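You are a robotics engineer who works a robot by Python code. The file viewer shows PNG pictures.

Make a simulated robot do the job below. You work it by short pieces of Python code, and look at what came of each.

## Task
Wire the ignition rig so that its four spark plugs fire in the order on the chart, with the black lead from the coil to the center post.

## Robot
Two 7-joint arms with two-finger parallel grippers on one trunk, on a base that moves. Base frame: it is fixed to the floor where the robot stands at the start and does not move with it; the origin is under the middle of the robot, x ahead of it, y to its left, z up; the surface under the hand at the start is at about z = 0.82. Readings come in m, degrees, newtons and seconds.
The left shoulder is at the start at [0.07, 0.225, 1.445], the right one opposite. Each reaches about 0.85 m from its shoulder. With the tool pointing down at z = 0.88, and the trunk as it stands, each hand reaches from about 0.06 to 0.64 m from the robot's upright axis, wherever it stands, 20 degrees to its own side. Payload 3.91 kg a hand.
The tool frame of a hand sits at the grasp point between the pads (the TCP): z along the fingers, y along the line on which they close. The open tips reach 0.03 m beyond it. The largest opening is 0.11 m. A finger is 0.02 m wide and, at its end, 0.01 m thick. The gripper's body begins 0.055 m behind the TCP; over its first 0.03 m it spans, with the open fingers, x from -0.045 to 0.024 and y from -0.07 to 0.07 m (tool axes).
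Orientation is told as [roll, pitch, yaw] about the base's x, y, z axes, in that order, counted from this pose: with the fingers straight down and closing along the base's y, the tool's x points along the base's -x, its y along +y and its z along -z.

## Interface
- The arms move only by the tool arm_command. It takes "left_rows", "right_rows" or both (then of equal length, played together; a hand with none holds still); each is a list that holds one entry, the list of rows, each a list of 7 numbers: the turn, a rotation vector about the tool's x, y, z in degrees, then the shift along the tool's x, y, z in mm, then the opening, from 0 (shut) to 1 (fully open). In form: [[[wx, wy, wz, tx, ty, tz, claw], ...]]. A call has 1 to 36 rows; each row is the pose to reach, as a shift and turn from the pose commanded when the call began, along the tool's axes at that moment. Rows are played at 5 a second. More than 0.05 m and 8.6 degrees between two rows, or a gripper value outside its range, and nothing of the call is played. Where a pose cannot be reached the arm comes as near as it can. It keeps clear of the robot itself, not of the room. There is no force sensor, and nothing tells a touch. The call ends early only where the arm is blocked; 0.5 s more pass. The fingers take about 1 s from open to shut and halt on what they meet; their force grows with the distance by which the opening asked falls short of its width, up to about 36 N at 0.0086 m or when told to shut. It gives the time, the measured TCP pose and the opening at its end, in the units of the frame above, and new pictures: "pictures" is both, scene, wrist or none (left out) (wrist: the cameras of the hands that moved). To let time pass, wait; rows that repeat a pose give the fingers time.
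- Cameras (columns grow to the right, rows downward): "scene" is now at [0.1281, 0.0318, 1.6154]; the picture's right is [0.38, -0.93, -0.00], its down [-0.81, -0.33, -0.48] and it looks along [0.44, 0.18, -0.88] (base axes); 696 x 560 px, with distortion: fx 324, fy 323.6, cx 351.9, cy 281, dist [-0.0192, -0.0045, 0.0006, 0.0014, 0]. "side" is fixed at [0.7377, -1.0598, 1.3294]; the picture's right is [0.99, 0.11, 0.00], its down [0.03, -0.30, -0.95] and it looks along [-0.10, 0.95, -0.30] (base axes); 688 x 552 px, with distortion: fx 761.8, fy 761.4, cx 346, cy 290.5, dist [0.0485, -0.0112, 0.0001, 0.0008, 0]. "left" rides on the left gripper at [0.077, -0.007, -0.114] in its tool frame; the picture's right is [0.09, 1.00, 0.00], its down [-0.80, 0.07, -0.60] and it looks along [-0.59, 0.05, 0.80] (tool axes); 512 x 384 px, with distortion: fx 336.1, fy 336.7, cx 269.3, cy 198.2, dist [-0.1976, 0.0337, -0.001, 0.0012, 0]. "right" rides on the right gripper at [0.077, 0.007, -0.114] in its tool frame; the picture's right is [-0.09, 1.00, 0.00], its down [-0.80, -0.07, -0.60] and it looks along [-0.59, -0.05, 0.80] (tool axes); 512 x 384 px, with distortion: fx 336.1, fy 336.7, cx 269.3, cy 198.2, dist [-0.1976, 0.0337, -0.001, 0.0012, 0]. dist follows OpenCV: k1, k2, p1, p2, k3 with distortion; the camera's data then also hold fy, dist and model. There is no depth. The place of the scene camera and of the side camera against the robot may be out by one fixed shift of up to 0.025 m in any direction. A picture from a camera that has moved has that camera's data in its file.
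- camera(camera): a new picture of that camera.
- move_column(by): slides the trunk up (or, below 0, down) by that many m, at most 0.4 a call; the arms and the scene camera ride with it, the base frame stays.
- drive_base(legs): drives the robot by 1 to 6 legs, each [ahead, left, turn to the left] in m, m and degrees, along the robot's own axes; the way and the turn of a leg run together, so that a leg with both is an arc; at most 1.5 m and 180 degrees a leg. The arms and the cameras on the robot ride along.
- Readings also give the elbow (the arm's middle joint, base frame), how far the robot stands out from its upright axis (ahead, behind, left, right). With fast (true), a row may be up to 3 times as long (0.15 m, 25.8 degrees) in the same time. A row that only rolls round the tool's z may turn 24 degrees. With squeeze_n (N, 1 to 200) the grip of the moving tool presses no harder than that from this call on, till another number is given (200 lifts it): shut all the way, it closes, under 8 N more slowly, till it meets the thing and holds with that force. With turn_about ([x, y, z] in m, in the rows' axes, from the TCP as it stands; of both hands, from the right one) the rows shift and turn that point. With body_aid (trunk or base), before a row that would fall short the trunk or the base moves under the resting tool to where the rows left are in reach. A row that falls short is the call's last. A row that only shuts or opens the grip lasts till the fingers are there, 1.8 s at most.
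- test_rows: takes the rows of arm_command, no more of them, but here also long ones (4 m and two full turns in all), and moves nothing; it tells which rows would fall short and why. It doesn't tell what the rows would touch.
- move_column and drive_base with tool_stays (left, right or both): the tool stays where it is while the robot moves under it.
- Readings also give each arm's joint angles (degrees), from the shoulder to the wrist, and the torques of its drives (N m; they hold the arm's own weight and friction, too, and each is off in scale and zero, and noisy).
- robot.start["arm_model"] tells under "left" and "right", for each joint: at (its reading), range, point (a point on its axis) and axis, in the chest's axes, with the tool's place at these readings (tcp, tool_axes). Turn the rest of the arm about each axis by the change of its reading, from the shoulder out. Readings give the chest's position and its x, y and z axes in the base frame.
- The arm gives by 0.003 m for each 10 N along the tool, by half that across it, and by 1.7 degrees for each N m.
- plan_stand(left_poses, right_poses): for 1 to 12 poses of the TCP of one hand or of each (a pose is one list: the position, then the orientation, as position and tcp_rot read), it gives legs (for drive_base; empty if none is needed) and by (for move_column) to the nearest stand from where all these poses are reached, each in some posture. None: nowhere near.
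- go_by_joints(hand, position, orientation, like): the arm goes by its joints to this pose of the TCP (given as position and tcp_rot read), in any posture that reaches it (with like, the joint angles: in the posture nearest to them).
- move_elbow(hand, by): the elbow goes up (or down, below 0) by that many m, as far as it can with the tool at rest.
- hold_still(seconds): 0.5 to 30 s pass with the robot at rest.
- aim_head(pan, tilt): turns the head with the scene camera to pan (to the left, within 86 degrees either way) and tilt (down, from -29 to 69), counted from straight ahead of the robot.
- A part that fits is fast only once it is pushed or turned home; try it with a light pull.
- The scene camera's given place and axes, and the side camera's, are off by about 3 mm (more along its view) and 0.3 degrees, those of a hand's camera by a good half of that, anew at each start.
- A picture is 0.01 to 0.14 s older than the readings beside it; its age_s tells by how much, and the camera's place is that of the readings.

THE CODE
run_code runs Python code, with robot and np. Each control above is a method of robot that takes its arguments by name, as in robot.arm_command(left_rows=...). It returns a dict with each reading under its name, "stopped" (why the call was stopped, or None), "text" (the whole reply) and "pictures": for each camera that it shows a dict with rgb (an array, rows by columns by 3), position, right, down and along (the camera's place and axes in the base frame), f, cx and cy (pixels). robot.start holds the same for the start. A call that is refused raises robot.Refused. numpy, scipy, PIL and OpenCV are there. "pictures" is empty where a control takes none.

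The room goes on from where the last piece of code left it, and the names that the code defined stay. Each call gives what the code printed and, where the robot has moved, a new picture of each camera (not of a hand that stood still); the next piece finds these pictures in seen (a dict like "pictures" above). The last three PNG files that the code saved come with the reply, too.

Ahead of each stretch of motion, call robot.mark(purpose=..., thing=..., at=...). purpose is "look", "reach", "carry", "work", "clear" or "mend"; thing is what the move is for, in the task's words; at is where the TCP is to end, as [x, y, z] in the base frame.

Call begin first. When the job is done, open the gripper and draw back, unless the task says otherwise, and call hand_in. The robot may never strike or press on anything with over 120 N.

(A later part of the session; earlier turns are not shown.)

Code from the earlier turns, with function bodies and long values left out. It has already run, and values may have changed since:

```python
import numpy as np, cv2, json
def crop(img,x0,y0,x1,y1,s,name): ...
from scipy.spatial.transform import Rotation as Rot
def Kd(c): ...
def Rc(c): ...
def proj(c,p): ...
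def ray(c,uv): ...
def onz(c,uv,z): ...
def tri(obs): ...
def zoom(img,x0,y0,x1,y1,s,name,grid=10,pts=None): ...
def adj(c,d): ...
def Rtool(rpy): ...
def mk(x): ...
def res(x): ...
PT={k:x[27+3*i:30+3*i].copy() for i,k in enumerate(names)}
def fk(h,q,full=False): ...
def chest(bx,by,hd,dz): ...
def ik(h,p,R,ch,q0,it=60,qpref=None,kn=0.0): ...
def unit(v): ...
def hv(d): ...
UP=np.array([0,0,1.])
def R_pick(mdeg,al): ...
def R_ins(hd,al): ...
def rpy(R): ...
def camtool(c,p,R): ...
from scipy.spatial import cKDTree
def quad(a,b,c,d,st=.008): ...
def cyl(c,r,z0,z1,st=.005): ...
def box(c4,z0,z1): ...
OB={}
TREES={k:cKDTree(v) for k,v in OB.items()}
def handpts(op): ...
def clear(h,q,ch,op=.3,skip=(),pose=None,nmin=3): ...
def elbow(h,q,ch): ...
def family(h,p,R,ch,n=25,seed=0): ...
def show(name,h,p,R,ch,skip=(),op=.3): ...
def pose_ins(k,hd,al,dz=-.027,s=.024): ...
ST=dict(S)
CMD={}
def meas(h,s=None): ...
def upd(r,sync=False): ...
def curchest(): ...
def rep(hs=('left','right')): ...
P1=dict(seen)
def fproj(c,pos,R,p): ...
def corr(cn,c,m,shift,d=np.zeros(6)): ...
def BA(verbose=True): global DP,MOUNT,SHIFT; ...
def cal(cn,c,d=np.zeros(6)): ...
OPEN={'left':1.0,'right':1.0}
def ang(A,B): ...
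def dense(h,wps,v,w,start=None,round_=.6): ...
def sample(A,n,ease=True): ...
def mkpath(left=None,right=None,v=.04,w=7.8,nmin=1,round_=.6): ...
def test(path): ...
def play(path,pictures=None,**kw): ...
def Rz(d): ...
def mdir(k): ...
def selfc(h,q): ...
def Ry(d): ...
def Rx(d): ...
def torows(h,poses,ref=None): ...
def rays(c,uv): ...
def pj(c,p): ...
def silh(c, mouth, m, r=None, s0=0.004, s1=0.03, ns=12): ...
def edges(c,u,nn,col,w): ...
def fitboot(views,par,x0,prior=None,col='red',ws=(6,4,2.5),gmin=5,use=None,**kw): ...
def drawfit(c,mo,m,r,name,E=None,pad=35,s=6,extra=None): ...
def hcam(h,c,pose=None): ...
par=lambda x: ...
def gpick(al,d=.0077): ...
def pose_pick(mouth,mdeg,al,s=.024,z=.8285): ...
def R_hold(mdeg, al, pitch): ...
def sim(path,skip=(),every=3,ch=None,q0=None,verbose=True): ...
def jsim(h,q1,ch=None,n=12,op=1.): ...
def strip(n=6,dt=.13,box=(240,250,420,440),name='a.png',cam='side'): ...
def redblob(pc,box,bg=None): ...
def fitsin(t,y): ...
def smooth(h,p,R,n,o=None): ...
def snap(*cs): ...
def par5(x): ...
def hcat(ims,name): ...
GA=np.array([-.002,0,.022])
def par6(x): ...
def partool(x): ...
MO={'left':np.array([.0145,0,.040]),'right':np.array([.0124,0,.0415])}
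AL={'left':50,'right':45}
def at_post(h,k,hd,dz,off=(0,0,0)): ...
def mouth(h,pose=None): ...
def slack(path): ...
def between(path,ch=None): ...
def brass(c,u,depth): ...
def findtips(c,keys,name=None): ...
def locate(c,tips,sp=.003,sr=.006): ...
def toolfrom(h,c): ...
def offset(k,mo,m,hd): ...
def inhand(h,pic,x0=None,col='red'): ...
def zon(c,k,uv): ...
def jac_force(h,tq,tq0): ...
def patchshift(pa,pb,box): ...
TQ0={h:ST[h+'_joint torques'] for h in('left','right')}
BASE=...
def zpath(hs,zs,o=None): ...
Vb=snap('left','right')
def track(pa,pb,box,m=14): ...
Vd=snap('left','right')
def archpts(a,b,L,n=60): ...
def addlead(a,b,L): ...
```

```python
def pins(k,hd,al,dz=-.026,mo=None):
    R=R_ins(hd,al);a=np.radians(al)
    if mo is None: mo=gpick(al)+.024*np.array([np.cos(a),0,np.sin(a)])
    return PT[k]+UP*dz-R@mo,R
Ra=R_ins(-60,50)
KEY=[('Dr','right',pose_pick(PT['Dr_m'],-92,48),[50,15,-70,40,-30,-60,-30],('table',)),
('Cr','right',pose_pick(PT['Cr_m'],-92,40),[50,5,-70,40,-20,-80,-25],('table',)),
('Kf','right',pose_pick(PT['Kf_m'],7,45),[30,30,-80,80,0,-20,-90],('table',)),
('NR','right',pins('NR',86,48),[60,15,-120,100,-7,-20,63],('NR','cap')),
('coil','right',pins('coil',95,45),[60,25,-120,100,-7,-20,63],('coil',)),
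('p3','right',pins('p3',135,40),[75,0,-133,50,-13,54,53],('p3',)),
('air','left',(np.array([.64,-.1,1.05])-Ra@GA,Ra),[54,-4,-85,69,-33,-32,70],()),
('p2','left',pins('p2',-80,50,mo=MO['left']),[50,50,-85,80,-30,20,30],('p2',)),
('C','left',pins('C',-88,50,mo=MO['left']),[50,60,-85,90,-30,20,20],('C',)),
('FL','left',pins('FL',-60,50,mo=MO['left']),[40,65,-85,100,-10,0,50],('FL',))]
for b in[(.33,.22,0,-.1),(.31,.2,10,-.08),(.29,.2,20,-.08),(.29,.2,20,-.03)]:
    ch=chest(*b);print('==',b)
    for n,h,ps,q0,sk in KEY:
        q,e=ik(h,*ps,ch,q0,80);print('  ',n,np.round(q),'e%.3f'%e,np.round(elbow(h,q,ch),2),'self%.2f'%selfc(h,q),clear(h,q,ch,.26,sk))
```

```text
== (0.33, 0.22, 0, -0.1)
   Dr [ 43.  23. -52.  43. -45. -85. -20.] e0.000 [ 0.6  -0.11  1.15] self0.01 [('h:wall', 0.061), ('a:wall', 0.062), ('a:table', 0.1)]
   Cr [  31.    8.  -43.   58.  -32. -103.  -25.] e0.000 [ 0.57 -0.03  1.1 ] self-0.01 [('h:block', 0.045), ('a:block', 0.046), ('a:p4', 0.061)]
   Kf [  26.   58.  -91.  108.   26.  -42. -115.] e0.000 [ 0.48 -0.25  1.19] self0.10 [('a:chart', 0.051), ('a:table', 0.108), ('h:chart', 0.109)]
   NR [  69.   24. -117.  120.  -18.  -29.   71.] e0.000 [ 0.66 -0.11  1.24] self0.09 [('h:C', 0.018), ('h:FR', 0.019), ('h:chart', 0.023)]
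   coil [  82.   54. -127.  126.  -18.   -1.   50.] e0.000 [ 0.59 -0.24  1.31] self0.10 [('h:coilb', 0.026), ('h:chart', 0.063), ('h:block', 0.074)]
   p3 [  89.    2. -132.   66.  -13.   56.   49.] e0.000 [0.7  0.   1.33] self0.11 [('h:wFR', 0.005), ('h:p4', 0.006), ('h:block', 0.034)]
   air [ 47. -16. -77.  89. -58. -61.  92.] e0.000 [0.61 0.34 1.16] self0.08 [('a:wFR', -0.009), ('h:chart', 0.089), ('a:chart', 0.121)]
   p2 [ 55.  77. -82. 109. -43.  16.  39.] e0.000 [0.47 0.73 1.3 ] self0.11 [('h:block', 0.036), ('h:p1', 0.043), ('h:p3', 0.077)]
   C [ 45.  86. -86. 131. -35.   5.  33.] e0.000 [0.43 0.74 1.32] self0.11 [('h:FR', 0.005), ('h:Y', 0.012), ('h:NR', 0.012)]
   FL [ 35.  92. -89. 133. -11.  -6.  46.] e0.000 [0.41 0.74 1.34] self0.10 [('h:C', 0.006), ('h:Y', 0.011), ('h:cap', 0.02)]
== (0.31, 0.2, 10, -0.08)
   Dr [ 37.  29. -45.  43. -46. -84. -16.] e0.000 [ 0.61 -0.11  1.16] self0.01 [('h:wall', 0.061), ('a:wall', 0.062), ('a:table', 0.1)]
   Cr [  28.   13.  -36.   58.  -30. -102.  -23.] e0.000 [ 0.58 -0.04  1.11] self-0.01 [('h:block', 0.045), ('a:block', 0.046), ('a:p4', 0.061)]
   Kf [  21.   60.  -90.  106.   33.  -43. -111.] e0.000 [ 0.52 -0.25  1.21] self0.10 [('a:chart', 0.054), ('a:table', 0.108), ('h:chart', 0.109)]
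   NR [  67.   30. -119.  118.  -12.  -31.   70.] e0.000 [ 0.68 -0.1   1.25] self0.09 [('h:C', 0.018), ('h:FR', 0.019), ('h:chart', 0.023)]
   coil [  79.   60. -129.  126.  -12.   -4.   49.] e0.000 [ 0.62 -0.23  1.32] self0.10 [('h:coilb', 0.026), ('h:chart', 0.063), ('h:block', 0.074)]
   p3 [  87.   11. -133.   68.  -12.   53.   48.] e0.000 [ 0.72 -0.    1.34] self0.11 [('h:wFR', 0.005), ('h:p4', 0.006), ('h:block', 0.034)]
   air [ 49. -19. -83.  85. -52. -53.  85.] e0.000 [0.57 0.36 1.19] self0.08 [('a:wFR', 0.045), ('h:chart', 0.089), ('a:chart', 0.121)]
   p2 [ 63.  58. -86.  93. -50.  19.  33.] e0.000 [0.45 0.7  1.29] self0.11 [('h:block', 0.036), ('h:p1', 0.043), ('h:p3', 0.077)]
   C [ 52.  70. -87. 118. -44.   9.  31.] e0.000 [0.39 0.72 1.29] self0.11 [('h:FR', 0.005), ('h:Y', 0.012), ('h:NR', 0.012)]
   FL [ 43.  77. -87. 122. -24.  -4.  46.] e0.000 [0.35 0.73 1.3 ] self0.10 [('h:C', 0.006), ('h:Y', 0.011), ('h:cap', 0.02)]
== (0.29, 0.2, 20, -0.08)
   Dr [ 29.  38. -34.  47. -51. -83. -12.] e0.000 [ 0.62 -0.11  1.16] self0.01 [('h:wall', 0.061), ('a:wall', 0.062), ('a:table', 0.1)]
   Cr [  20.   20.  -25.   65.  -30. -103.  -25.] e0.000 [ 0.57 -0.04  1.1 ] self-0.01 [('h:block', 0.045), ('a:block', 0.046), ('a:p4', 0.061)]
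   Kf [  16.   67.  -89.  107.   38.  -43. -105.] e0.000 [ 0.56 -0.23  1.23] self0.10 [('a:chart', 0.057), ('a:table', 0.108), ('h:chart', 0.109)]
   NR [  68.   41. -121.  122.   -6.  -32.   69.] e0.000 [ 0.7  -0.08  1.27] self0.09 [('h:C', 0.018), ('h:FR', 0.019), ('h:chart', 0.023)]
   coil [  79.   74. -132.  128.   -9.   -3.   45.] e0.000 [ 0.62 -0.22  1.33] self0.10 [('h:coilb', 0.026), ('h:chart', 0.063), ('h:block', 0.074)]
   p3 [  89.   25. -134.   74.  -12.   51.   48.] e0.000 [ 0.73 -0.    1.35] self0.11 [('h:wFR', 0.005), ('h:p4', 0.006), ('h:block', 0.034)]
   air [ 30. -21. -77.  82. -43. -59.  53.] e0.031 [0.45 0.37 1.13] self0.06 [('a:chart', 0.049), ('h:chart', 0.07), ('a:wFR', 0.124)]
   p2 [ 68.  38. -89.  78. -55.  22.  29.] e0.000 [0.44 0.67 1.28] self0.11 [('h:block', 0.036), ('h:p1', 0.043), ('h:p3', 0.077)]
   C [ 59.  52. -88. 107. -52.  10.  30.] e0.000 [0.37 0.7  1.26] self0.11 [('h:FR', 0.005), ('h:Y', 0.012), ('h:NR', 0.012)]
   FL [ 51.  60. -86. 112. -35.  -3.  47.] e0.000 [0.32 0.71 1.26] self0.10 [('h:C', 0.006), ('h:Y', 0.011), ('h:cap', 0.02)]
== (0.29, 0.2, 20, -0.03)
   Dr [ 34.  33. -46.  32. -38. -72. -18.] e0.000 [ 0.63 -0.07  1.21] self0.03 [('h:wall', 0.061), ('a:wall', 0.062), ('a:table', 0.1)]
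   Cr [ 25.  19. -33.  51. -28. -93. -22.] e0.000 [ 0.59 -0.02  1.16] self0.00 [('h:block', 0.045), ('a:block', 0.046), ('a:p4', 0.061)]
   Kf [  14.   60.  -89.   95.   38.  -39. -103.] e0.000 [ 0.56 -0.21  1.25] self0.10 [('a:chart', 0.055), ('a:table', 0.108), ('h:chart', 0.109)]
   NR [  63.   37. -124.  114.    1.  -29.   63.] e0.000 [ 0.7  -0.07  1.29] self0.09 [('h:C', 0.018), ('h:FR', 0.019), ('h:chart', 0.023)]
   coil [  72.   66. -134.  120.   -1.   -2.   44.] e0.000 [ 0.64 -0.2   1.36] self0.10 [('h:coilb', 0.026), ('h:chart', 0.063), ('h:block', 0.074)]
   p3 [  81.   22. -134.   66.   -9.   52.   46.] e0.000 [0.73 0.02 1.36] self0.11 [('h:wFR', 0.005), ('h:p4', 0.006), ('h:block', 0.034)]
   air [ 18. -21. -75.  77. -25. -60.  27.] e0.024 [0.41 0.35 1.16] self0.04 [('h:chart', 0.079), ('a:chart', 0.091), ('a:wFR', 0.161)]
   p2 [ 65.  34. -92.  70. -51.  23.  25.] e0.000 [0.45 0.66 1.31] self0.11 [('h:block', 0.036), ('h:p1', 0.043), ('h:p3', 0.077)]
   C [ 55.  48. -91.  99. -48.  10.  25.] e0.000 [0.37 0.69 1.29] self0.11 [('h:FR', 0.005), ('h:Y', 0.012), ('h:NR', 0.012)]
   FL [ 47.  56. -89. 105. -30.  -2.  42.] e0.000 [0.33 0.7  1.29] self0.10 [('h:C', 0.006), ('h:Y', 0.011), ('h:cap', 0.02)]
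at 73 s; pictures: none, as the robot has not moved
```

```python
Ra=R_ins(-50,50)
for b in[(.33,.22,0,-.06),(.33,.27,0,-.06)]:
    ch=chest(*b);print('==',b)
    for n,h,ps,sk in[('Dr','right',pose_pick(PT['Dr_m'],-92,48),('table',)),('Cr','right',pose_pick(PT['Cr_m'],-92,40),('table',)),
        ('hold','right',(np.array([.82,-.19,1.42]),R_hold(-92,48,0)),()),('hold-20','right',(np.array([.82,-.19,1.44]),R_hold(-92,48,-20)),()),('air','left',(np.array([.80,-.04,1.02])-Ra@GA,Ra),())]:
        print(n)
        for q in family(h,*ps,ch,n=30): print('   ',np.round(q),np.round(elbow(h,q,ch),2),'self%.3f'%selfc(h,q),clear(h,q,ch,.3,sk,nmin=2))
```

```text
== (0.33, 0.22, 0, -0.06)
Dr
    [ 36.  12. -48.  33.  30. -78. -87.] [ 0.59 -0.06  1.15] self0.068 [('h:wall', 0.061), ('a:wall', 0.062)]
    [ 36.  18. -52.  39.   5. -82. -63.] [ 0.58 -0.08  1.16] self0.043 [('h:wall', 0.061), ('a:wall', 0.062)]
    [ 41.  19. -55.  36. -22. -80. -38.] [ 0.6  -0.09  1.17] self0.025 [('h:wall', 0.061), ('a:wall', 0.062)]
    [  45.   -2.  -28.    5.   51.  -56. -110.] [0.63 0.01 1.19] self0.097 [('h:wall', 0.061), ('a:wall', 0.062)]
    [ 49.  14. -66.  23. -44. -71. -14.] [ 0.63 -0.06  1.2 ] self0.029 [('h:wall', 0.061), ('a:wall', 0.062)]
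    [ 54.   6. -80.   7. -51. -57.  -6.] [ 0.65 -0.02  1.21] self0.046 [('h:wall', 0.061), ('a:wall', 0.062)]
    [ 55.  -9.  92.  20.  47.  43. 169.] [0.65 0.02 1.21] self0.063 [('h:wall', 0.061), ('a:wall', 0.062)]
    [ 63. -14. 135.  38. -11.  47. 112.] [0.66 0.06 1.24] self0.076 [('h:wall', 0.061), ('a:wall', 0.062)]
Cr
    [ 32.   7. -52.  51.  -7. -96. -42.] [ 0.57 -0.02  1.14] self0.012 [('h:block', 0.045), ('a:block', 0.046)]
    [ 32.  -0. -59.  41.  45. -93. -87.] [0.57 0.01 1.14] self0.058 [('a:p4', 0.024), ('a:wFR', 0.03)]
    [ 34.   6. -49.  47. -29. -95. -23.] [ 0.58 -0.02  1.14] self-0.000 [('h:block', 0.045), ('a:block', 0.046)]
    [  42.  -21.  -21.    7.   72.  -54. -120.] [0.6  0.11 1.19] self0.099 [('a:p4', -0.007), ('a:wFR', -0.006)]
    [ 55. -14. -87.   4. -72. -50.  24.] [0.64 0.08 1.22] self0.055 [('h:block', 0.045), ('a:block', 0.046)]
hold
hold-20
air
    [ 11. -21. -46.  80.   9. -63. -12.] [0.47 0.32 1.12] self0.039 [('a:chart', 0.035), ('a:wFR', 0.1)]
    [ 20. -14. -52.  80. -10. -63.  15.] [0.51 0.36 1.12] self0.039 [('a:chart', 0.039), ('a:wFR', 0.055)]
    [ 38.  -6. -64.  78. -33. -56.  55.] [0.59 0.39 1.16] self0.061 [('a:wFR', 0.002), ('a:chart', 0.11)]
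    [ 48.  -4. -74.  77. -39. -49.  74.] [0.63 0.4  1.19] self0.077 [('a:wFR', 0.005), ('h:wFR', 0.149)]
    [ 60.  -4. -86.  77. -41. -41.  90.] [0.66 0.4  1.24] self0.091 [('a:wFR', 0.032), ('h:wFR', 0.149)]
    [  74.   -7. -101.   77.  -39.  -31.  109.] [0.69 0.39 1.3 ] self0.102 [('a:wFR', 0.074), ('h:wFR', 0.149)]
    [  86.  -12. -114.   78.  -34.  -24.  124.] [0.69 0.37 1.36] self0.108 [('a:wFR', 0.108), ('h:wFR', 0.149)]
== (0.33, 0.27, 0, -0.06)
Dr
    [ 35.  16. -45.  32.  25. -74. -86.] [ 0.58 -0.03  1.16] self0.070 [('h:wall', 0.061), ('a:wall', 0.062)]
    [ 36.  21. -49.  36.   6. -77. -66.] [ 0.58 -0.05  1.16] self0.050 [('h:wall', 0.061), ('a:wall', 0.062)]
    [ 40.  22. -54.  35. -16. -76. -45.] [ 0.59 -0.06  1.18] self0.034 [('h:wall', 0.061), ('a:wall', 0.062)]
    [  45.    2.  -25.    5.   47.  -52. -111.] [0.63 0.04 1.19] self0.099 [('h:wall', 0.061), ('a:wall', 0.062)]
    [ 48.  20. -65.  24. -38. -68. -22.] [ 0.62 -0.04  1.2 ] self0.033 [('h:wall', 0.061), ('a:wall', 0.062)]
    [ 55.  -2.  92.  15.  46.  41. 167.] [0.65 0.04 1.21] self0.065 [('h:wall', 0.061), ('a:wall', 0.062)]
    [ 62.  -9. 132.  36.  -6.  44. 113.] [0.66 0.08 1.24] self0.077 [('h:wall', 0.061), ('a:wall', 0.062)]
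Cr
    [ 30.   7. -56.  48.  44. -92. -89.] [0.56 0.02 1.13] self0.061 [('a:p4', 0.022), ('a:wFR', 0.028)]
    [ 29.  13. -50.  56.  -5. -95. -47.] [ 0.56 -0.01  1.13] self0.018 [('h:block', 0.045), ('a:block', 0.046)]
    [ 32.  12. -46.  53. -30. -94. -26.] [ 0.57 -0.    1.14] self0.002 [('h:block', 0.045), ('a:block', 0.046)]
    [  40.  -20.    9.   20.   79.  -28. -142.] [0.6  0.14 1.18] self0.108 [('a:wFR', -0.001), ('a:p4', 0.024)]
    [  61.   -7. -125.   21.  -78.  -14.   45.] [0.65 0.1  1.23] self0.091 [('h:block', 0.045), ('a:block', 0.046)]
    [  64.  -10. -145.   27.  -75.    4.   55.] [0.66 0.11 1.24] self0.100 [('a:wFR', 0.037), ('h:block', 0.045)]
hold
hold-20
air
    [ 24. -21. -55.  69.  -5. -60.  15.] [0.53 0.37 1.14] self0.043 [('a:wFR', 0.047), ('a:chart', 0.064)]
    [ 43. -15. -69.  67. -30. -53.  58.] [0.6  0.4  1.18] self0.066 [('a:wFR', 0.005), ('a:chart', 0.139)]
    [ 58. -14. -84.  65. -39. -42.  85.] [0.65 0.4  1.24] self0.088 [('a:wFR', 0.031), ('h:wFR', 0.149)]
    [  84.  -21. -113.   65.  -36.  -21.  123.] [0.67 0.37 1.35] self0.107 [('a:wFR', 0.104), ('h:wFR', 0.149)]
at 73 s; pictures: none, as the robot has not moved
```

```python
cs=cal('side',P1['side'])
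def ony(c,uv,y): r=ray(c,uv);return c['position']+r*(y-c['position'][1])/r[1]
for uv in[(60,110),(77,285),(84,293),(92,380),(102,485)]: print(uv,ony(cs,uv,.23),ony(cs,uv,.20))
for uv in[(30,110),(54,320),(50,330),(72,520)]: print(uv,ony(cs,uv,.07),ony(cs,uv,.1))
print('edge',[onz(cal('scene',P1['scene']),uv,.82) for uv in[(165,368),(400,478)]],[onz(cs,uv,.82) for uv in[(68,546),(150,421),(205,336),(247,271)]])
zoom(P1['side']['rgb'],0,90,170,552,2,'a.png',grid=20)
def R_hold2(mdeg,al,pitch,roll):
    R=R_hold(mdeg,al,pitch);a=np.radians(al);return R@Rot.from_rotvec(np.array([np.cos(a),0,np.sin(a)])*np.radians(roll)).as_matrix()
print(R_hold2(-45,48,0,-70)[:,2],R_hold2(-45,48,0,70)[:,2])
```

```text
(60, 110) [0.1093 0.23   1.2459] [0.1239 0.2    1.248 ]
(77, 285) [0.1036 0.23   0.9321] [0.1184 0.2    0.9416]
(84, 293) [0.1153 0.23   0.917 ] [0.1298 0.2    0.9268]
(92, 380) [0.1126 0.23   0.7424] [0.1272 0.2    0.7563]
(102, 485) [0.1106 0.23   0.5148] [0.1253 0.2    0.5339]
(30, 110) [0.1407 0.07   1.2567] [0.1248 0.1    1.2546]
(54, 320) [0.1368 0.07   0.921 ] [0.1208 0.1    0.91  ]
(50, 330) [0.1279 0.07   0.9032] [0.1116 0.1    0.8917]
(72, 520) [0.1266 0.07   0.5429] [0.1104 0.1    0.5218]
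edge [array([0.3002, 0.6782, 0.82  ]), array([0.3044, 0.0668, 0.82  ])] [array([ 0.3583, -0.3714,  0.82  ]), array([ 0.3426, -0.0734,  0.82  ]), array([0.3226, 0.2829, 0.82  ]), array([0.2968, 0.7461, 0.82  ])]
[ 0.0809 -0.9701 -0.2289] [ 0.9701 -0.0809 -0.2289]
at 73 s; pictures: a.png
```

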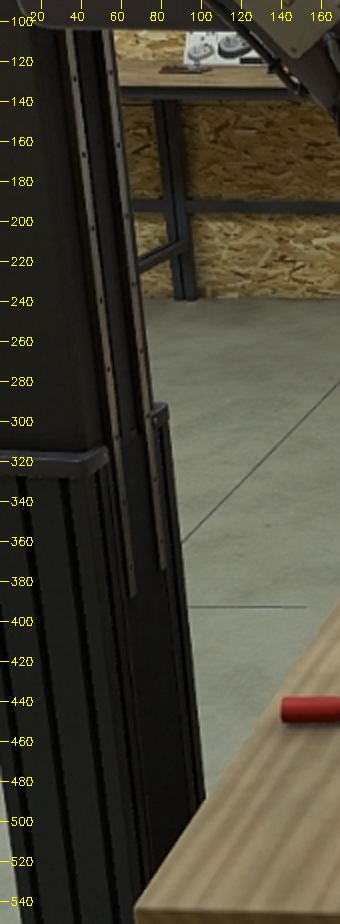

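```python
import copy
class Dry:
    def __enter__(s): s.c=copy.deepcopy(CMD);s.o=dict(OPEN);s.q={h:list(ST[h+'_joint angles']) for h in('left','right')};s.t=dict(TREES);s.ob=dict(OB);s.al=dict(AL);s.mo=dict(MO);return s
    def __exit__(s,*a):
        CMD.update(s.c);OPEN.update(s.o);TREES.clear();TREES.update(s.t);OB.clear();OB.update(s.ob);AL.update(s.al);MO.update(s.mo)
        for h in s.q:ST[h+'_joint angles']=s.q[h]
def dry(path,ch=None,skip=(),every=100):
    q=sim(path,skip,every,ch)
    for h,ps in path.items():CMD[h]=ps[-1][:2];OPEN[h]=ps[-1][2];ST[h+'_joint angles']=list(q[h])
def drystay(b0,b1,hs=('left','right')):
    for h in hs:
        q=np.array(ST[h+'_joint angles']);w=9
        for t in np.linspace(0,1,15):
            ch=chest(*(np.array(b0)+(np.array(b1)-b0)*t));q,e=ik(h,*CMD[h],ch,q);c=clear(h,q,ch,round(OPEN[h],1),nmin=1)[0]
            if c[1]<w:w=c[1];wn=c
        ST[h+'_joint angles']=list(q);print('stay',h,np.round(q),round(e,3),np.round(elbow(h,q,ch),2),wn)
def back(h,d,up=0): p,R=CMD[h];return p-R[:,2]*d+UP*up,R
B0=(.17,.151,0,0);B1=(.315,.21,10,-.03)
with Dry():
    dry(zpath(['left','right'],[-.0255],.26),skip=('FR','p4','cap'))
    bl=back('left',.07);br=back('right',.06)
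    pathA=mkpath(left=[bl,(np.array([.545,.37,1.13]),R_ins(-46,50),.35),(np.array([.60,.14,1.19]),R_ins(-48,50),.42)],
                right=[br,(np.array([.78,.02,1.03]),R_hold(-92,48,45),.35)])
    dry(pathA,skip=('FR','p4'),every=2);between(pathA)
    drystay(B0,B1);ch1=chest(*B1)
    pD,RDk=pose_pick(PT['Dr_m'],-92,48)
    dry(mkpath(right=[(pD+[0,.012,.055],RDk,.4)]),ch1,every=3)
    dry(mkpath(right=[(pD,RDk,.3)]),ch1,('table',))
    dry(mkpath(right=[(pD+[-.005,0,.07],RDk),(np.array([.87,-.17,1.18]),R_hold2(-70,48,0,35)),(np.array([.87,-.17,1.46]),R_hold2(-45,48,0,65))]),ch1,('table',),every=3)
```

```text
l 0 [0.622 0.364 0.954] [ 37.  65. -83. 100. -13.  -7.  57.] e0.000 [0.33 0.64 1.33] [('h:NR', 0.008), ('h:FL', 0.011)]
left worst ('h:NR', 0.008, 0) self 0.1
r 0 [0.755 0.225 0.974] [  64.    1. -101.   32.  -36.   33.   39.] e0.000 [ 0.51 -0.06  1.31] [('h:wFR', 0.018), ('h:block', 0.033)]
right worst ('h:wFR', 0.018, 0) self 0.114
l 0 [0.617 0.37  0.964] [ 38.  67. -83. 102. -13.  -7.  57.] e0.000 [0.33 0.64 1.34] [('h:NR', 0.009), ('h:FL', 0.011)]
l 2 [0.585 0.391 1.024] [ 39.  80. -82. 115. -16.  -6.  60.] e0.000 [0.29 0.67 1.39] [('h:wFR', 0.036), ('h:C', 0.037)]
l 4 [0.558 0.377 1.095] [ 42.  90. -78. 130. -21.  -9.  67.] e0.000 [0.26 0.67 1.43] [('h:wFR', 0.057), ('h:chart', 0.082)]
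l 6 [0.554 0.332 1.139] [ 47.  88. -73. 137. -31. -15.  77.] e0.000 [0.27 0.67 1.42] [('h:wFR', 0.06), ('h:chart', 0.109)]
l 8 [0.572 0.259 1.159] [ 52.  70. -70. 136. -44. -26.  89.] e0.000 [0.34 0.65 1.37] [('h:wFR', 0.079), ('h:chart', 0.132)]
l 10 [0.589 0.186 1.178] [ 59.  51. -70. 131. -57. -33. 101.] e0.000 [0.42 0.6  1.34] [('h:wFR', 0.109), ('a:wFR', 0.194)]
l 12 [0.6  0.14 1.19] [ 62.  40. -71. 125. -63. -35. 107.] e0.000 [0.46 0.55 1.33] [('h:wFR', 0.13), ('a:wFR', 0.204)]
left worst ('h:NR', 0.009, 0) self 0.097
r 0 [0.755 0.218 0.98 ] [  65.    3. -100.   35.  -37.   31.   39.] e0.000 [ 0.51 -0.07  1.31] [('h:wFR', 0.019), ('h:block', 0.039)]
r 2 [0.756 0.183 1.01 ] [ 68.  13. -97.  48. -41.  27.  40.] e0.000 [ 0.52 -0.12  1.33] [('h:wFR', 0.036), ('h:block', 0.069)]
r 4 [0.761 0.147 1.019] [ 73.  15. -99.  51. -47.  23.  41.] e0.000 [ 0.52 -0.13  1.35] [('h:wFR', 0.072), ('h:block', 0.086)]
r 6 [0.766 0.112 1.022] [  77.   14. -103.   51.  -53.   19.   42.] e0.000 [ 0.53 -0.13  1.37] [('h:block', 0.106), ('h:wFR', 0.111)]
r 8 [0.771 0.077 1.025] [  80.   12. -108.   49.  -59.   16.   43.] e0.000 [ 0.53 -0.12  1.39] [('h:block', 0.133), ('h:wFR', 0.143)]
r 10 [0.777 0.042 1.028] [  83.    8. -113.   45.  -65.   14.   43.] e0.000 [ 0.54 -0.1   1.4 ] [('a:wall', 0.17), ('h:table', 0.178)]
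r 12 [0.78 0.02 1.03] [  83.    5. -117.   41.  -68.   13.   42.] e0.000 [ 0.54 -0.09  1.4 ] [('a:wall', 0.166), ('h:table', 0.18)]
right worst ('h:wFR', 0.019, 0) self 0.108
arm to arm [0.15 0.21 0.26 0.25 0.21 0.16 0.13]
stay left [ 77.   8. -84. 133. -82. -43. 148.] 0.0 [0.63 0.51 1.35] ('h:wFR', 0.13)
stay right [  89.   54. -113.  106.  -70.   -8.   63.] 0.0 [ 0.65 -0.2   1.41] ('a:wall', 0.156)
r 0 [0.785 0.011 1.024] [  89.   53. -114.  103.  -71.   -9.   62.] e0.000 [ 0.66 -0.19  1.4 ] [('a:wall', 0.15), ('h:table', 0.173)]
r 3 [ 0.831 -0.065  0.967] [  83.   39. -122.   80.  -75.  -13.   57.] e0.000 [ 0.69 -0.13  1.38] [('a:wall', 0.095), ('h:wall', 0.11)]
r 6 [ 0.878 -0.141  0.91 ] [  68.   18. -132.   37.  -74.  -11.   46.] e0.000 [ 0.7  -0.03  1.3 ] [('a:wall', 0.05), ('h:table', 0.062)]
r 7 [ 0.883 -0.15   0.903] [  64.   14. -134.   28.  -74.  -10.   43.] e0.000 [ 0.69 -0.01  1.28] [('a:wall', 0.047), ('h:table', 0.056)]
right worst ('a:wall', 0.047, 7) self 0.092
r 0 [ 0.883 -0.156  0.876] [  53.    5. -145.    4.  -69.    5.   38.] e0.004 [0.65 0.03 1.22] [('h:wall', 0.061), ('a:wall', 0.063)]
r 1 [ 0.883 -0.162  0.848] [  51.    5. -145.    4.  -67.    5.   40.] e0.024 [0.65 0.02 1.21] [('h:wall', 0.061), ('a:wall', 0.076)]
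right worst ('h:wall', 0.061, 0) self 0.105
r 0 [ 0.882 -0.162  0.861] [  52.    5. -145.    4.  -68.    5.   39.] e0.016 [0.65 0.02 1.22] [('h:wall', 0.062), ('a:wall', 0.07)]
r 1 [ 0.88  -0.162  0.898] [  55.    6. -134.    4.  -72.   -5.   32.] e0.010 [0.66 0.02 1.23] [('a:wall', 0.047), ('h:wall', 0.065)]
r 2 [ 0.878 -0.163  0.937] [  59.    7. -125.    4.  -76.  -14.   28.] e0.039 [0.68 0.02 1.25] [('a:wall', 0.023), ('h:wall', 0.072)]
r 3 [ 0.876 -0.164  0.976] [  82.   33. -133.   68.  -76.  -25.   57.] e0.000 [ 0.7  -0.1   1.37] [('a:wall', 0.078), ('h:wall', 0.079)]
r 6 [ 0.873 -0.167  1.095] [ 104.   52. -137.  101.  -78.  -43.   63.] e0.000 [ 0.65 -0.19  1.45] [('h:wall', 0.103), ('a:wall', 0.142)]
r 9 [ 0.87  -0.17   1.213] [ 129.   78. -139.  121.  -74.  -56.   43.] e0.000 [ 0.54 -0.27  1.45] [('h:wall', 0.102), ('a:wall', 0.209)]
r 12 [ 0.87  -0.17   1.332] [ 147.  104. -127.  129.  -69.  -49.   10.] e0.000 [ 0.45 -0.29  1.36] [('h:wall', 0.102), ('a:wall', 0.243)]
r 15 [ 0.87  -0.17   1.447] [ 156.  108. -115.  127.  -70.  -32.    3.] e0.000 [ 0.45 -0.29  1.34] [('h:wall', 0.105), ('a:wall', 0.266)]
r 16 [ 0.87 -0.17  1.46] [ 157.  107. -114.  126.  -70.  -30.    2.] e0.000 [ 0.46 -0.29  1.35] [('h:wall', 0.105), ('a:wall', 0.267)]
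right worst ('a:wall', 0.023, 2) self 0.049
at 73 s; pictures: none, as the robot has not moved
```

```python
def setq(h,pose,like,ch):
    q,e=ik(h,*pose,ch,like,80);print('setq',np.round(q),round(e,4));return q
B1=(.315,.21,10,-.04);ch1=chest(*B1)
with Dry():
    dry(zpath(['left','right'],[-.0255],.26),skip=('FR','p4','cap'))
    bl=back('left',.07);br=back('right',.06)
    pathA=mkpath(left=[bl,(np.array([.545,.37,1.11]),R_ins(-46,50),.35),(np.array([.565,.22,1.14]),R_ins(-46,50),.42),(np.array([.63,.12,1.13]),R_ins(-48,50),.42)],
                right=[br,(np.array([.79,0.0,1.03]),R_hold(-92,48,45),.4)])
    dry(pathA,skip=('FR','p4'));between(pathA)
    drystay(B0,B1)
    pre=(pD+[-.005,.012,.055],RDk)
    q=setq('right',pre,[40,24,-52,50,-10,-88,-45],ch1);print(selfc('right',q));jsim('right',q,ch1,7,.4);ST['right_joint angles']=list(q);CMD['right']=pre
    dry(mkpath(right=[(pD,RDk,.3)]),ch1,('table',))
    dry(mkpath(right=[(pD+[-.005,0,.05],RDk),(np.array([.87,-.19,1.08]),R_hold2(-65,48,0,35)),(np.array([.87,-.19,1.46]),R_hold2(-45,48,0,65))]),ch1,('table',),every=2)
    Ra=R_ins(-50,50);pa=np.array([.76,-.08,1.05])
    dry(mkpath(left=[(pa,Ra,.42)]),ch1,every=3)
    AL['right']=48;OPEN['left']=OPEN['right']=.15
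    pathB=mkpath(left=[(np.array([.74,.08,1.17]),R_ins(-60,50)),(np.array([.74,.28,1.26]),R_ins(-85,50)),(np.array([.75,.45,1.18]),R_ins(-110,50)),at_post('left','p2',-115,.02)],
                 right=[(np.array([.76,-.10,1.34]),R_hold2(-85,48,45,62)),(np.array([.60,.15,1.16]),R_ins(80,48)),at_post('right','NR',84,.02)])
    dry(pathB,ch1,every=3);between(pathB,ch1);slack(pathB)
```

```text
l 0 [0.622 0.364 0.954] [ 37.  65. -83. 100. -13.  -7.  57.] e0.000 [0.33 0.64 1.33] [('h:NR', 0.008), ('h:FL', 0.011)]
left worst ('h:NR', 0.008, 0) self 0.1
r 0 [0.755 0.225 0.974] [  64.    1. -101.   32.  -36.   33.   39.] e0.000 [ 0.51 -0.06  1.31] [('h:wFR', 0.018), ('h:block', 0.033)]
right worst ('h:wFR', 0.018, 0) self 0.114
l 0 [0.616 0.37  0.965] [ 38.  67. -83. 102. -13.  -7.  57.] e0.000 [0.33 0.64 1.34] [('h:NR', 0.01), ('h:FL', 0.011)]
l 12 [0.63 0.12 1.13] [ 56.  36. -75. 114. -50. -38.  92.] e0.000 [0.46 0.54 1.3 ] [('h:wFR', 0.109), ('h:chart', 0.143)]
left worst ('h:NR', 0.01, 0) self 0.093
r 0 [0.755 0.218 0.98 ] [  65.    3. -100.   35.  -37.   31.   39.] e0.000 [ 0.51 -0.07  1.31] [('h:wFR', 0.019), ('h:block', 0.039)]
r 12 [0.79 0.   1.03] [  83.    5. -119.   38.  -68.   16.   39.] e0.000 [ 0.54 -0.09  1.4 ] [('a:wall', 0.157), ('h:table', 0.18)]
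right worst ('h:wFR', 0.019, 0) self 0.11
arm to arm [0.15 0.21 0.26 0.24 0.2  0.15 0.11]
stay left [ 56.  11. -80. 123. -74. -55. 120.] 0.0 [0.58 0.52 1.24] ('h:wFR', 0.109)
stay right [  91.   57. -114.  105.  -71.   -6.   59.] 0.0 [ 0.64 -0.21  1.4 ] ('a:wall', 0.149)
setq [ 25.  32. -37.  59. -14. -92. -47.] 0.0
0.0192687890729525
[0.79 0.   1.03] [ 0.64 -0.21  1.4 ] [('a:wall', 0.149), ('h:table', 0.18)]
[0.877 0.047 1.026] [ 0.66 -0.19  1.37] [('h:wall', 0.08), ('a:wall', 0.124)]
[0.949 0.07  1.032] [ 0.66 -0.17  1.33] [('h:wall', 0.008), ('a:wall', 0.094)]
[0.997 0.055 1.03 ] [ 0.65 -0.16  1.29] [('h:wall', 0.002), ('a:wall', 0.069)]
[1.01  0.002 1.008] [ 0.64 -0.14  1.25] [('h:wall', 0.001), ('a:wall', 0.051)]
[ 0.973 -0.075  0.962] [ 0.61 -0.13  1.21] [('h:wall', 0.001), ('a:wall', 0.046)]
[ 0.878 -0.15   0.903] [ 0.58 -0.12  1.18] [('h:table', 0.056), ('h:wall', 0.065)]
r 0 [ 0.88  -0.156  0.876] [ 28.  30. -41.  51. -12. -87. -46.] e0.000 [ 0.59 -0.11  1.18] [('h:wall', 0.063), ('a:wall', 0.064)]
r 1 [ 0.883 -0.162  0.848] [ 31.  26. -45.  41. -10. -81. -46.] e0.000 [ 0.6  -0.09  1.18] [('h:wall', 0.061), ('a:wall', 0.062)]
right worst ('h:wall', 0.061, 1) self 0.024
r 0 [ 0.882 -0.162  0.861] [ 30.  29. -43.  46. -12. -84. -46.] e0.000 [ 0.59 -0.1   1.18] [('h:wall', 0.063), ('a:wall', 0.063)]
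r 2 [ 0.877 -0.167  0.93 ] [ 19.  39. -34.  73. -15. -90. -44.] e0.000 [ 0.55 -0.16  1.18] [('h:wall', 0.077), ('a:wall', 0.093)]
r 4 [ 0.874 -0.177  0.994] [  7.  53. -27.  94. -14. -83. -41.] e0.000 [ 0.51 -0.22  1.22] [('h:wall', 0.097), ('a:wall', 0.145)]
r 6 [ 0.871 -0.186  1.058] [ -7.  68. -19. 109. -10. -72. -34.] e0.000 [ 0.48 -0.27  1.29] [('h:wall', 0.103), ('a:wall', 0.193)]
r 8 [ 0.87  -0.19   1.132] [-40.  78.  18. 119. -18. -63. -20.] e0.000 [ 0.45 -0.29  1.35] [('h:wall', 0.103), ('a:wall', 0.22)]
r 10 [ 0.87  -0.19   1.212] [-42.  66.  39. 126. -33. -57. -23.] e0.000 [ 0.41 -0.28  1.31] [('h:wall', 0.103), ('a:wall', 0.235)]
r 12 [ 0.87  -0.19   1.291] [-32.  62.  50. 129. -54. -49. -14.] e0.000 [ 0.41 -0.28  1.29] [('h:wall', 0.103), ('a:wall', 0.248)]
r 14 [ 0.87  -0.19   1.371] [-25.  65.  59. 128. -66. -39.  -6.] e0.000 [ 0.44 -0.28  1.3 ] [('h:wall', 0.104), ('a:wall', 0.259)]
r 16 [ 0.87  -0.19   1.447] [-19.  71.  65. 124. -71. -30.  -2.] e0.000 [ 0.46 -0.29  1.32] [('h:wall', 0.106), ('a:wall', 0.267)]
r 17 [ 0.87 -0.19  1.46] [-19.  72.  66. 123. -71. -28.  -1.] e0.000 [ 0.46 -0.29  1.33] [('h:wall', 0.106), ('a:wall', 0.269)]
right worst ('h:wall', 0.063, 0) self 0.02
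l 0 [0.637 0.11  1.126] [ 55.   9. -80. 120. -71. -55. 117.] e0.000 [0.59 0.52 1.24] [('h:wFR', 0.112), ('a:wFR', 0.125)]
l 3 [0.695 0.02  1.09 ] [ 57.  -4. -86.  95. -52. -50.  98.] e0.000 [0.6  0.45 1.25] [('a:wFR', 0.08), ('h:chart', 0.132)]
l 6 [ 0.753 -0.07   1.054] [ 53. -21. -84.  64. -37. -43.  76.] e0.000 [0.58 0.36 1.24] [('a:wFR', 0.069), ('a:chart', 0.18)]
l 7 [ 0.76 -0.08  1.05] [ 50. -21. -82.  62. -36. -44.  71.] e0.018 [0.58 0.36 1.23] [('a:wFR', 0.063), ('a:chart', 0.166)]
left worst ('a:wFR', 0.063, 7) self 0.079
l 0 [ 0.759 -0.071  1.057] [ 47. -21. -78.  63. -35. -47.  65.] e0.001 [0.57 0.35 1.22] [('a:wFR', 0.064), ('a:chart', 0.154)]
l 3 [0.749 0.008 1.116] [ 45.  -9. -65.  85. -56. -52.  71.] e0.000 [0.57 0.42 1.2 ] [('a:wFR', 0.058), ('h:wFR', 0.128)]
l 6 [0.74  0.091 1.174] [ 45.  -2. -51.  99. -82. -46.  81.] e0.000 [0.57 0.46 1.2 ] [('h:wFR', 0.073), ('a:wFR', 0.096)]
l 9 [0.74  0.183 1.216] [ 59.  18. -53. 108. -82. -17.  80.] e0.000 [0.59 0.57 1.27] [('h:wFR', 0.087), ('a:wFR', 0.152)]
l 12 [0.74  0.276 1.252] [ 69.  35. -53. 109. -82.   8.  66.] e0.000 [0.56 0.64 1.33] [('h:wFR', 0.075), ('a:wall', 0.198)]
l 15 [0.745 0.368 1.219] [ 75.  46. -65. 100. -82.  25.  39.] e0.000 [0.52 0.68 1.36] [('h:wFR', 0.073), ('a:wall', 0.16)]
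l 18 [0.75  0.445 1.166] [ 86.  47. -88.  86. -82.  37.  11.] e0.000 [0.52 0.68 1.39] [('h:wFR', 0.119), ('a:wall', 0.127)]
l 21 [0.749 0.447 1.067] [ 78.  42. -95.  76. -76.  35.   1.] e0.000 [0.54 0.67 1.36] [('h:p2', 0.069), ('h:p1', 0.109)]
l 23 [0.749 0.446 1.025] [ 75.  38. -98.  70. -73.  35.  -4.] e0.000 [0.55 0.65 1.34] [('h:p2', 0.027), ('h:p1', 0.081)]
left worst ('h:p2', 0.027, 23) self 0.068
r 0 [ 0.865 -0.186  1.455] [-19.  72.  66. 124. -74. -29.   3.] e0.000 [ 0.46 -0.29  1.33] [('h:wall', 0.114), ('a:wall', 0.271)]
r 3 [ 0.823 -0.152  1.409] [-64.  78. 103. 134. -82. -27.  45.] e0.015 [ 0.44 -0.3   1.39] [('a:wall', 0.292), ('a:chart', 0.347)]
r 4 [ 0.809 -0.14   1.393] [-64.  76. 100. 137. -82. -26.  52.] e0.033 [ 0.43 -0.3   1.39] [('a:wall', 0.299), ('a:chart', 0.347)]
r 5 [ 0.794 -0.128  1.377] [-64.  75.  98. 139. -82. -25.  60.] e0.050 [ 0.42 -0.3   1.38] [('a:wall', 0.306), ('a:chart', 0.347)]
r 6 [ 0.78  -0.116  1.361] [-64.  73.  96. 141. -82. -24.  67.] e0.065 [ 0.41 -0.3   1.38] [('a:wall', 0.312), ('a:chart', 0.347)]
r 7 [ 0.765 -0.102  1.345] [-64.  73.  93. 142. -82. -21.  74.] e0.075 [ 0.41 -0.3   1.37] [('a:wall', 0.312), ('a:chart', 0.347)]
r 8 [ 0.748 -0.081  1.327] [-64.  75.  92. 142. -82. -16.  79.] e0.075 [ 0.42 -0.3   1.38] [('a:wall', 0.307), ('a:chart', 0.347)]
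r 9 [ 0.73  -0.053  1.306] [-64.  79.  90. 142. -82.  -9.  83.] e0.067 [ 0.44 -0.3   1.39] [('a:wall', 0.3), ('a:chart', 0.347)]
r 10 [ 0.712 -0.025  1.286] [-64.  83.  89. 142. -82.  -3.  86.] e0.059 [ 0.46 -0.3   1.4 ] [('a:wall', 0.294), ('a:chart', 0.347)]
r 11 [0.693 0.004 1.265] [-64.  88.  89. 142. -82.   4.  90.] e0.057 [ 0.49 -0.29  1.41] [('a:wall', 0.288), ('a:chart', 0.347)]
r 12 [0.675 0.033 1.245] [ 18.  86.   5. 142. -82.   6.  89.] e0.064 [ 0.5  -0.29  1.39] [('a:wall', 0.285), ('a:chart', 0.347)]
r 13 [0.657 0.061 1.224] [ 11.  77.   6. 142. -82.   3.  84.] e0.069 [ 0.51 -0.28  1.34] [('a:wall', 0.284), ('a:wFR', 0.332)]
r 14 [0.639 0.09  1.203] [  6.  67.   5. 142. -82.  -0.  78.] e0.069 [ 0.5  -0.27  1.29] [('a:wall', 0.288), ('a:wFR', 0.302)]
r 15 [0.621 0.118 1.183] [ -0.  57.   4. 142. -82.  -5.  70.] e0.063 [ 0.49 -0.25  1.24] [('a:wFR', 0.271), ('a:chart', 0.28)]
r 16 [0.605 0.147 1.161] [ -5.  48.   0. 142. -82. -11.  64.] e0.052 [ 0.47 -0.22  1.2 ] [('h:wFR', 0.14), ('a:chart', 0.242)]
r 17 [0.597 0.176 1.137] [ -7.  40.  -6. 142. -82. -21.  59.] e0.035 [ 0.45 -0.19  1.17] [('h:wFR', 0.128), ('h:chart', 0.13)]
r 18 [0.593 0.206 1.111] [-10.  33. -11. 142. -82. -33.  56.] e0.014 [ 0.43 -0.16  1.15] [('h:chart', 0.111), ('h:wFR', 0.112)]
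r 21 [0.583 0.295 1.033] [-16.  20. -28. 127. -59. -50.  26.] e0.000 [ 0.38 -0.1   1.12] [('h:wFR', 0.046), ('h:chart', 0.05)]
r 23 [0.578 0.332 1.   ] [-15.  16. -35. 119. -46. -51.  13.] e0.000 [ 0.38 -0.08  1.12] [('h:chart', 0.027), ('h:NR', 0.027)]
right worst ('h:chart', 0.027, 23) self 0.054
arm to arm [0.21 0.2  0.2  0.18 0.19 0.2  0.2  0.22 0.23 0.23 0.19 0.15]
neck distance [0.41 0.38 0.35 0.32 0.29 0.27 0.26 0.25 0.24 0.22 0.21 0.21 0.22 0.23 0.24 0.25 0.26 0.27 0.26 0.24 0.22 0.2  0.19 0.18]
at 73 s; pictures: none, as the robot has not moved
```

```python
DZ=-.12
BL=(.17,.151,0,DZ);BI=(.315,.22,8,DZ);BO=(.19,.17,0,DZ);chI=chest(*BI);chO=chest(*BO)
def ride(b0,b1,hs):
    (p0,R0_),(p1,R1_)=chest(*b0),chest(*b1);D=R1_@R0_.T
    for h in hs:CMD[h]=(p1+D@(CMD[h][0]-p0),D@CMD[h][1])
with Dry():
    dry(zpath(['left','right'],[-.0255],.26),skip=('FR','p4','cap'))
    bl=back('left',.07);br=back('right',.06)
    pathA=mkpath(left=[bl,(np.array([.545,.37,1.11]),R_ins(-46,50),.35),(np.array([.565,.22,1.14]),R_ins(-46,50),.42),(np.array([.63,.12,1.14]),R_ins(-48,50),.42)],
                right=[br,(np.array([.79,0.0,1.03]),R_hold(-92,48,45),.4)])
    dry(pathA,skip=('FR','p4'))
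    drystay(B0,BL);drystay(BL,BI)
    dry(mkpath(right=[(pD+[0,.012,.055],RDk,.4)]),chI,every=3)
    dry(mkpath(right=[(pD,RDk,.3)]),chI,('table',))
    dry(mkpath(right=[(pD+[-.005,0,.05],RDk),(np.array([.865,-.19,1.13]),R_hold2(-62,48,0,35))]),chI,('table',),every=2)
    drystay(BI,BO)
    dry(mkpath(right=[(np.array([.85,-.19,1.46]),R_hold2(-45,48,0,60))]),chO,every=3)
    Ra=R_ins(-50,50);pa=np.array([.74,-.08,1.05])
    dry(mkpath(left=[(pa,Ra,.42)]),chO,every=3)
    AL['right']=48;OPEN['left']=OPEN['right']=.15
    pathB=mkpath(left=[(np.array([.73,.08,1.17]),R_ins(-58,50)),(np.array([.73,.28,1.26]),R_ins(-80,50)),(np.array([.745,.45,1.18]),R_ins(-100,50)),at_post('left','p2',-105,.02)],
                 right=[(np.array([.74,-.10,1.34]),R_hold2(-85,48,45,60)),(np.array([.60,.15,1.16]),R_ins(80,48)),at_post('right','NR',84,.02)])
    dry(pathB,chO,every=3);between(pathB,chO);slack(pathB)
```

```text
l 0 [0.622 0.364 0.954] [ 37.  65. -83. 100. -13.  -7.  57.] e0.000 [0.33 0.64 1.33] [('h:NR', 0.008), ('h:FL', 0.011)]
left worst ('h:NR', 0.008, 0) self 0.1
r 0 [0.755 0.225 0.974] [  64.    1. -101.   32.  -36.   33.   39.] e0.000 [ 0.51 -0.06  1.31] [('h:wFR', 0.018), ('h:block', 0.033)]
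right worst ('h:wFR', 0.018, 0) self 0.114
l 0 [0.616 0.37  0.965] [ 38.  67. -83. 102. -13.  -7.  57.] e0.000 [0.33 0.64 1.34] [('h:NR', 0.01), ('h:FL', 0.011)]
l 12 [0.63 0.12 1.14] [ 57.  36. -74. 115. -52. -37.  94.] e0.000 [0.46 0.53 1.31] [('h:wFR', 0.11), ('h:chart', 0.15)]
left worst ('h:NR', 0.01, 0) self 0.093
r 0 [0.755 0.218 0.98 ] [  65.    3. -100.   35.  -37.   31.   39.] e0.000 [ 0.51 -0.07  1.31] [('h:wFR', 0.019), ('h:block', 0.039)]
r 12 [0.79 0.   1.03] [  83.    5. -119.   38.  -68.   16.   39.] e0.000 [ 0.54 -0.09  1.4 ] [('a:wall', 0.157), ('h:table', 0.18)]
right worst ('h:wFR', 0.019, 0) self 0.11
stay left [ 71.  32. -64. 119. -75. -28. 115.] 0.0 [0.49 0.52 1.25] ('h:wFR', 0.11)
stay right [  96.   11. -114.   50.  -78.   17.   41.] 0.0 [ 0.54 -0.12  1.35] ('a:wall', 0.157)
stay left [ 85.   5. -80. 127. -82. -34. 150.] 0.0 [0.65 0.5  1.3 ] ('h:wFR', 0.11)
stay right [ 101.   58. -111.  109.  -81.    1.   60.] 0.0 [ 0.62 -0.21  1.35] ('a:wall', 0.157)
r 0 [ 0.795 -0.008  1.024] [ 101.   56. -112.  107.  -81.   -0.   60.] e0.000 [ 0.63 -0.21  1.35] [('h:wall', 0.146), ('a:wall', 0.15)]
r 3 [ 0.836 -0.075  0.967] [  97.   42. -124.   88.  -82.   -8.   56.] e0.000 [ 0.67 -0.15  1.34] [('a:wall', 0.096), ('h:wall', 0.105)]
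r 6 [ 0.878 -0.142  0.91 ] [  84.   25. -135.   58.  -81.  -12.   51.] e0.000 [ 0.71 -0.07  1.28] [('a:wall', 0.049), ('h:table', 0.062)]
r 7 [ 0.883 -0.15   0.903] [  82.   23. -136.   54.  -81.  -11.   49.] e0.000 [ 0.71 -0.06  1.27] [('a:wall', 0.044), ('h:table', 0.056)]
right worst ('a:wall', 0.044, 7) self 0.089
r 0 [ 0.883 -0.156  0.876] [  77.   21. -137.   47.  -78.  -11.   48.] e0.000 [ 0.7  -0.05  1.25] [('a:wall', 0.046), ('h:wall', 0.061)]
r 1 [ 0.883 -0.162  0.848] [  72.   18. -138.   39.  -75.   -9.   46.] e0.000 [ 0.7  -0.04  1.22] [('a:wall', 0.048), ('h:wall', 0.061)]
right worst ('a:wall', 0.046, 0) self 0.093
r 0 [ 0.882 -0.162  0.861] [  75.   20. -137.   44.  -76.  -10.   47.] e0.000 [ 0.7  -0.04  1.24] [('a:wall', 0.048), ('h:wall', 0.063)]
r 2 [ 0.876 -0.166  0.933] [  90.   33. -137.   72.  -79.  -20.   54.] e0.000 [ 0.7  -0.11  1.31] [('a:wall', 0.075), ('h:wall', 0.078)]
r 4 [ 0.872 -0.175  1.008] [ 107.   48. -140.   96.  -76.  -35.   55.] e0.000 [ 0.65 -0.18  1.37] [('h:wall', 0.098), ('a:wall', 0.13)]
r 6 [ 0.868 -0.184  1.083] [ 126.   67. -145.  113.  -70.  -48.   41.] e0.000 [ 0.57 -0.25  1.39] [('h:wall', 0.106), ('a:wall', 0.191)]
r 8 [ 0.865 -0.19   1.13 ] [ 139.   89. -145.  121.  -62.  -55.   15.] e0.000 [ 0.48 -0.29  1.33] [('h:wall', 0.108), ('a:wall', 0.219)]
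right worst ('a:wall', 0.048, 0) self 0.048
stay left [ 80.  30. -75. 121. -71. -27. 123.] 0.0 [0.53 0.53 1.28] ('h:wFR', 0.11)
stay right [ 115.   39. -133.   88.  -55.  -36.   33.] 0.0 [ 0.49 -0.23  1.41] ('h:wall', 0.108)
r 0 [ 0.864 -0.19   1.143] [ 116.   41. -133.   89.  -54.  -36.   32.] e0.000 [ 0.48 -0.24  1.42] [('h:wall', 0.109), ('a:wall', 0.222)]
r 3 [ 0.859 -0.19   1.256] [ 130.   51. -130.   97.  -52.  -31.   24.] e0.000 [ 0.42 -0.28  1.45] [('h:wall', 0.114), ('a:wall', 0.248)]
r 6 [ 0.854 -0.19   1.373] [ 141.   57. -125.   97.  -52.  -23.   17.] e0.000 [ 0.38 -0.3   1.46] [('h:wall', 0.12), ('a:wall', 0.271)]
r 9 [ 0.85 -0.19  1.46] [ 146.   58. -121.   93.  -51.  -15.   13.] e0.000 [ 0.37 -0.3   1.47] [('h:wall', 0.125), ('a:wall', 0.285)]
right worst ('h:wall', 0.109, 0) self 0.072
l 0 [0.636 0.11  1.135] [ 79.  28. -75. 119. -70. -28. 122.] e0.000 [0.53 0.52 1.28] [('h:wFR', 0.114), ('a:wFR', 0.157)]
l 3 [0.685 0.02  1.095] [ 78.  12. -81.  96. -60. -30. 110.] e0.000 [0.55 0.44 1.27] [('a:wFR', 0.118), ('h:chart', 0.131)]
l 6 [ 0.734 -0.07   1.055] [ 77.  -6. -86.  67. -49. -25.  98.] e0.000 [0.55 0.34 1.26] [('a:wFR', 0.103), ('h:chart', 0.135)]
l 7 [ 0.74 -0.08  1.05] [ 77.  -9. -86.  62. -48. -24.  97.] e0.000 [0.55 0.33 1.26] [('a:wFR', 0.103), ('h:chart', 0.138)]
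left worst ('a:wFR', 0.103, 6) self 0.1
l 0 [ 0.739 -0.071  1.057] [ 77.  -7. -86.  65. -49. -24.  97.] e0.000 [0.55 0.34 1.26] [('a:wFR', 0.104), ('h:chart', 0.141)]
l 3 [0.734 0.008 1.116] [ 81.   9. -80.  83. -58. -20.  99.] e0.000 [0.56 0.42 1.28] [('a:wFR', 0.12), ('h:wFR', 0.138)]
l 6 [0.73  0.091 1.174] [ 84.  23. -73.  95. -65. -10.  97.] e0.000 [0.54 0.5  1.31] [('h:wFR', 0.08), ('a:wFR', 0.138)]
l 9 [0.73  0.184 1.217] [ 87.  37. -68.  98. -71.   6.  83.] e0.000 [0.51 0.56 1.32] [('h:wFR', 0.088), ('a:wFR', 0.152)]
l 12 [0.731 0.276 1.252] [ 92.  46. -67.  91. -79.  23.  63.] e0.000 [0.48 0.6  1.34] [('h:wFR', 0.074), ('a:wFR', 0.207)]
l 15 [0.738 0.368 1.218] [ 99.  51. -84.  80. -82.  38.  36.] e0.000 [0.46 0.62 1.36] [('h:wFR', 0.068), ('a:wall', 0.183)]
l 18 [0.745 0.445 1.166] [ 109.   46. -113.   63.  -82.   56.    8.] e0.000 [0.47 0.6  1.39] [('h:wFR', 0.114), ('a:wall', 0.152)]
l 21 [0.746 0.448 1.067] [  98.   43. -116.   59.  -73.   55.    4.] e0.000 [0.49 0.59 1.35] [('h:p2', 0.07), ('h:p3', 0.111)]
l 23 [0.747 0.447 1.025] [  93.   41. -117.   55.  -69.   56.    2.] e0.000 [0.5  0.58 1.33] [('h:p2', 0.028), ('h:block', 0.082)]
left worst ('h:p2', 0.028, 23) self 0.095
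r 0 [ 0.845 -0.186  1.455] [ 146.   57. -121.   94.  -53.  -15.   17.] e0.000 [ 0.37 -0.3   1.47] [('h:wall', 0.134), ('a:wall', 0.287)]
r 3 [ 0.804 -0.152  1.41 ] [ 145.   52. -117.   99.  -71.  -15.   50.] e0.000 [ 0.38 -0.28  1.48] [('a:wall', 0.307), ('a:chart', 0.352)]
r 6 [ 0.761 -0.117  1.363] [ 145.   46. -117.  103.  -82.   -6.   81.] e0.000 [ 0.39 -0.26  1.5 ] [('a:wall', 0.32), ('a:chart', 0.352)]
r 9 [ 0.715 -0.056  1.308] [ 143.   48. -115.  113.  -78.    6.   96.] e0.000 [ 0.39 -0.27  1.49] [('a:wall', 0.343), ('a:chart', 0.352)]
r 12 [0.667 0.031 1.246] [ 135.   54. -111.  123.  -64.   11.   99.] e0.000 [ 0.4  -0.29  1.45] [('a:chart', 0.352), ('a:wFR', 0.364)]
r 15 [0.618 0.119 1.183] [ 121.   54. -111.  128.  -44.   12.   95.] e0.000 [ 0.43 -0.29  1.42] [('a:chart', 0.275), ('a:wFR', 0.299)]
r 18 [0.593 0.207 1.11 ] [ 107.   40. -114.  123.  -31.    3.   93.] e0.000 [ 0.5  -0.23  1.39] [('h:chart', 0.111), ('h:wFR', 0.111)]
r 21 [0.583 0.295 1.033] [  95.   20. -115.  110.  -24.   -6.   92.] e0.000 [ 0.55 -0.14  1.34] [('h:wFR', 0.046), ('h:chart', 0.05)]
r 23 [0.578 0.332 1.   ] [  91.   12. -116.  103.  -22.   -7.   91.] e0.000 [ 0.56 -0.1   1.32] [('h:chart', 0.027), ('h:NR', 0.027)]
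right worst ('h:chart', 0.027, 23) self 0.088
arm to arm [0.25 0.22 0.2  0.18 0.19 0.2  0.2  0.21 0.23 0.23 0.19 0.15]
neck distance [0.41 0.38 0.35 0.32 0.29 0.27 0.26 0.25 0.24 0.23 0.22 0.22 0.22 0.23 0.24 0.25 0.26 0.26 0.26 0.24 0.22 0.2  0.19 0.18]
at 73 s; pictures: none, as the robot has not moved
```

```python
p=zpath(['left','right'],[-.0255]);p['left']+=zpath(['left'],[-.0255],.25)['left'];p['right']+=zpath(['right'],[-.0255],.3)['right']
robot.mark(purpose='clear',thing='red lead on spark plug 4',at=[.79,0,1.03])
play(p);rep()
if ST['left_opening']>.022 and ST['right_opening']>.022:
    bl=back('left',.07);br=back('right',.06)
    pathA=mkpath(left=[bl,(np.array([.545,.37,1.11]),R_ins(-46,50),.35),(np.array([.565,.22,1.14]),R_ins(-46,50),.42),(np.array([.63,.12,1.14]),R_ins(-48,50),.42)],
                right=[br,(np.array([.79,0.0,1.03]),R_hold(-92,48,45),.4)],v=.034)
    if 'every row' in test(pathA): play(pathA);rep()
```

```text
t 74.2 base [0.1699, 0.151, 0.2] chest [0.1754, 0.1536, 1.444]
left [0.6237, 0.363, 0.9541] [0.1, -40.2, -46.2] open 0.0275 q [37.1, 65.0, -83.4, 100.1, -12.4, -7.2, 56.5] elbow [0.3298, 0.6402, 1.3254] cmd-meas mm [-1.3  1.   0.2]
right [0.754, 0.2243, 0.9745] [0.1, -44.8, 89.9] open 0.0328 q [64.3, 3.1, -99.7, 35.5, -36.0, 30.7, 39.1] elbow [0.5111, -0.0704, 1.3087] cmd-meas mm [ 1.3  0.3 -0.3]
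TEST every row is in reach
t 77.8 base [0.1699, 0.151, 0.2] chest [0.1766, 0.1525, 1.4437]
left [0.6302, 0.1202, 1.1424] [-0.4, -40.0, -47.8] open 0.0515 q [57.8, 35.7, -74.7, 115.1, -52.0, -37.7, 94.9] elbow [0.4598, 0.5351, 1.3114] cmd-meas mm [-0.2 -0.2 -2.4]
right [0.7879, -0.0018, 1.0326] [0.3, 2.8, 88.1] open 0.0435 q [83.9, 7.8, -118.0, 41.9, -67.3, 14.7, 40.6] elbow [0.5353, -0.0954, 1.4034] cmd-meas mm [ 2.1  1.8 -2.6]
at 78 s; pictures: scene, right, left, side
```

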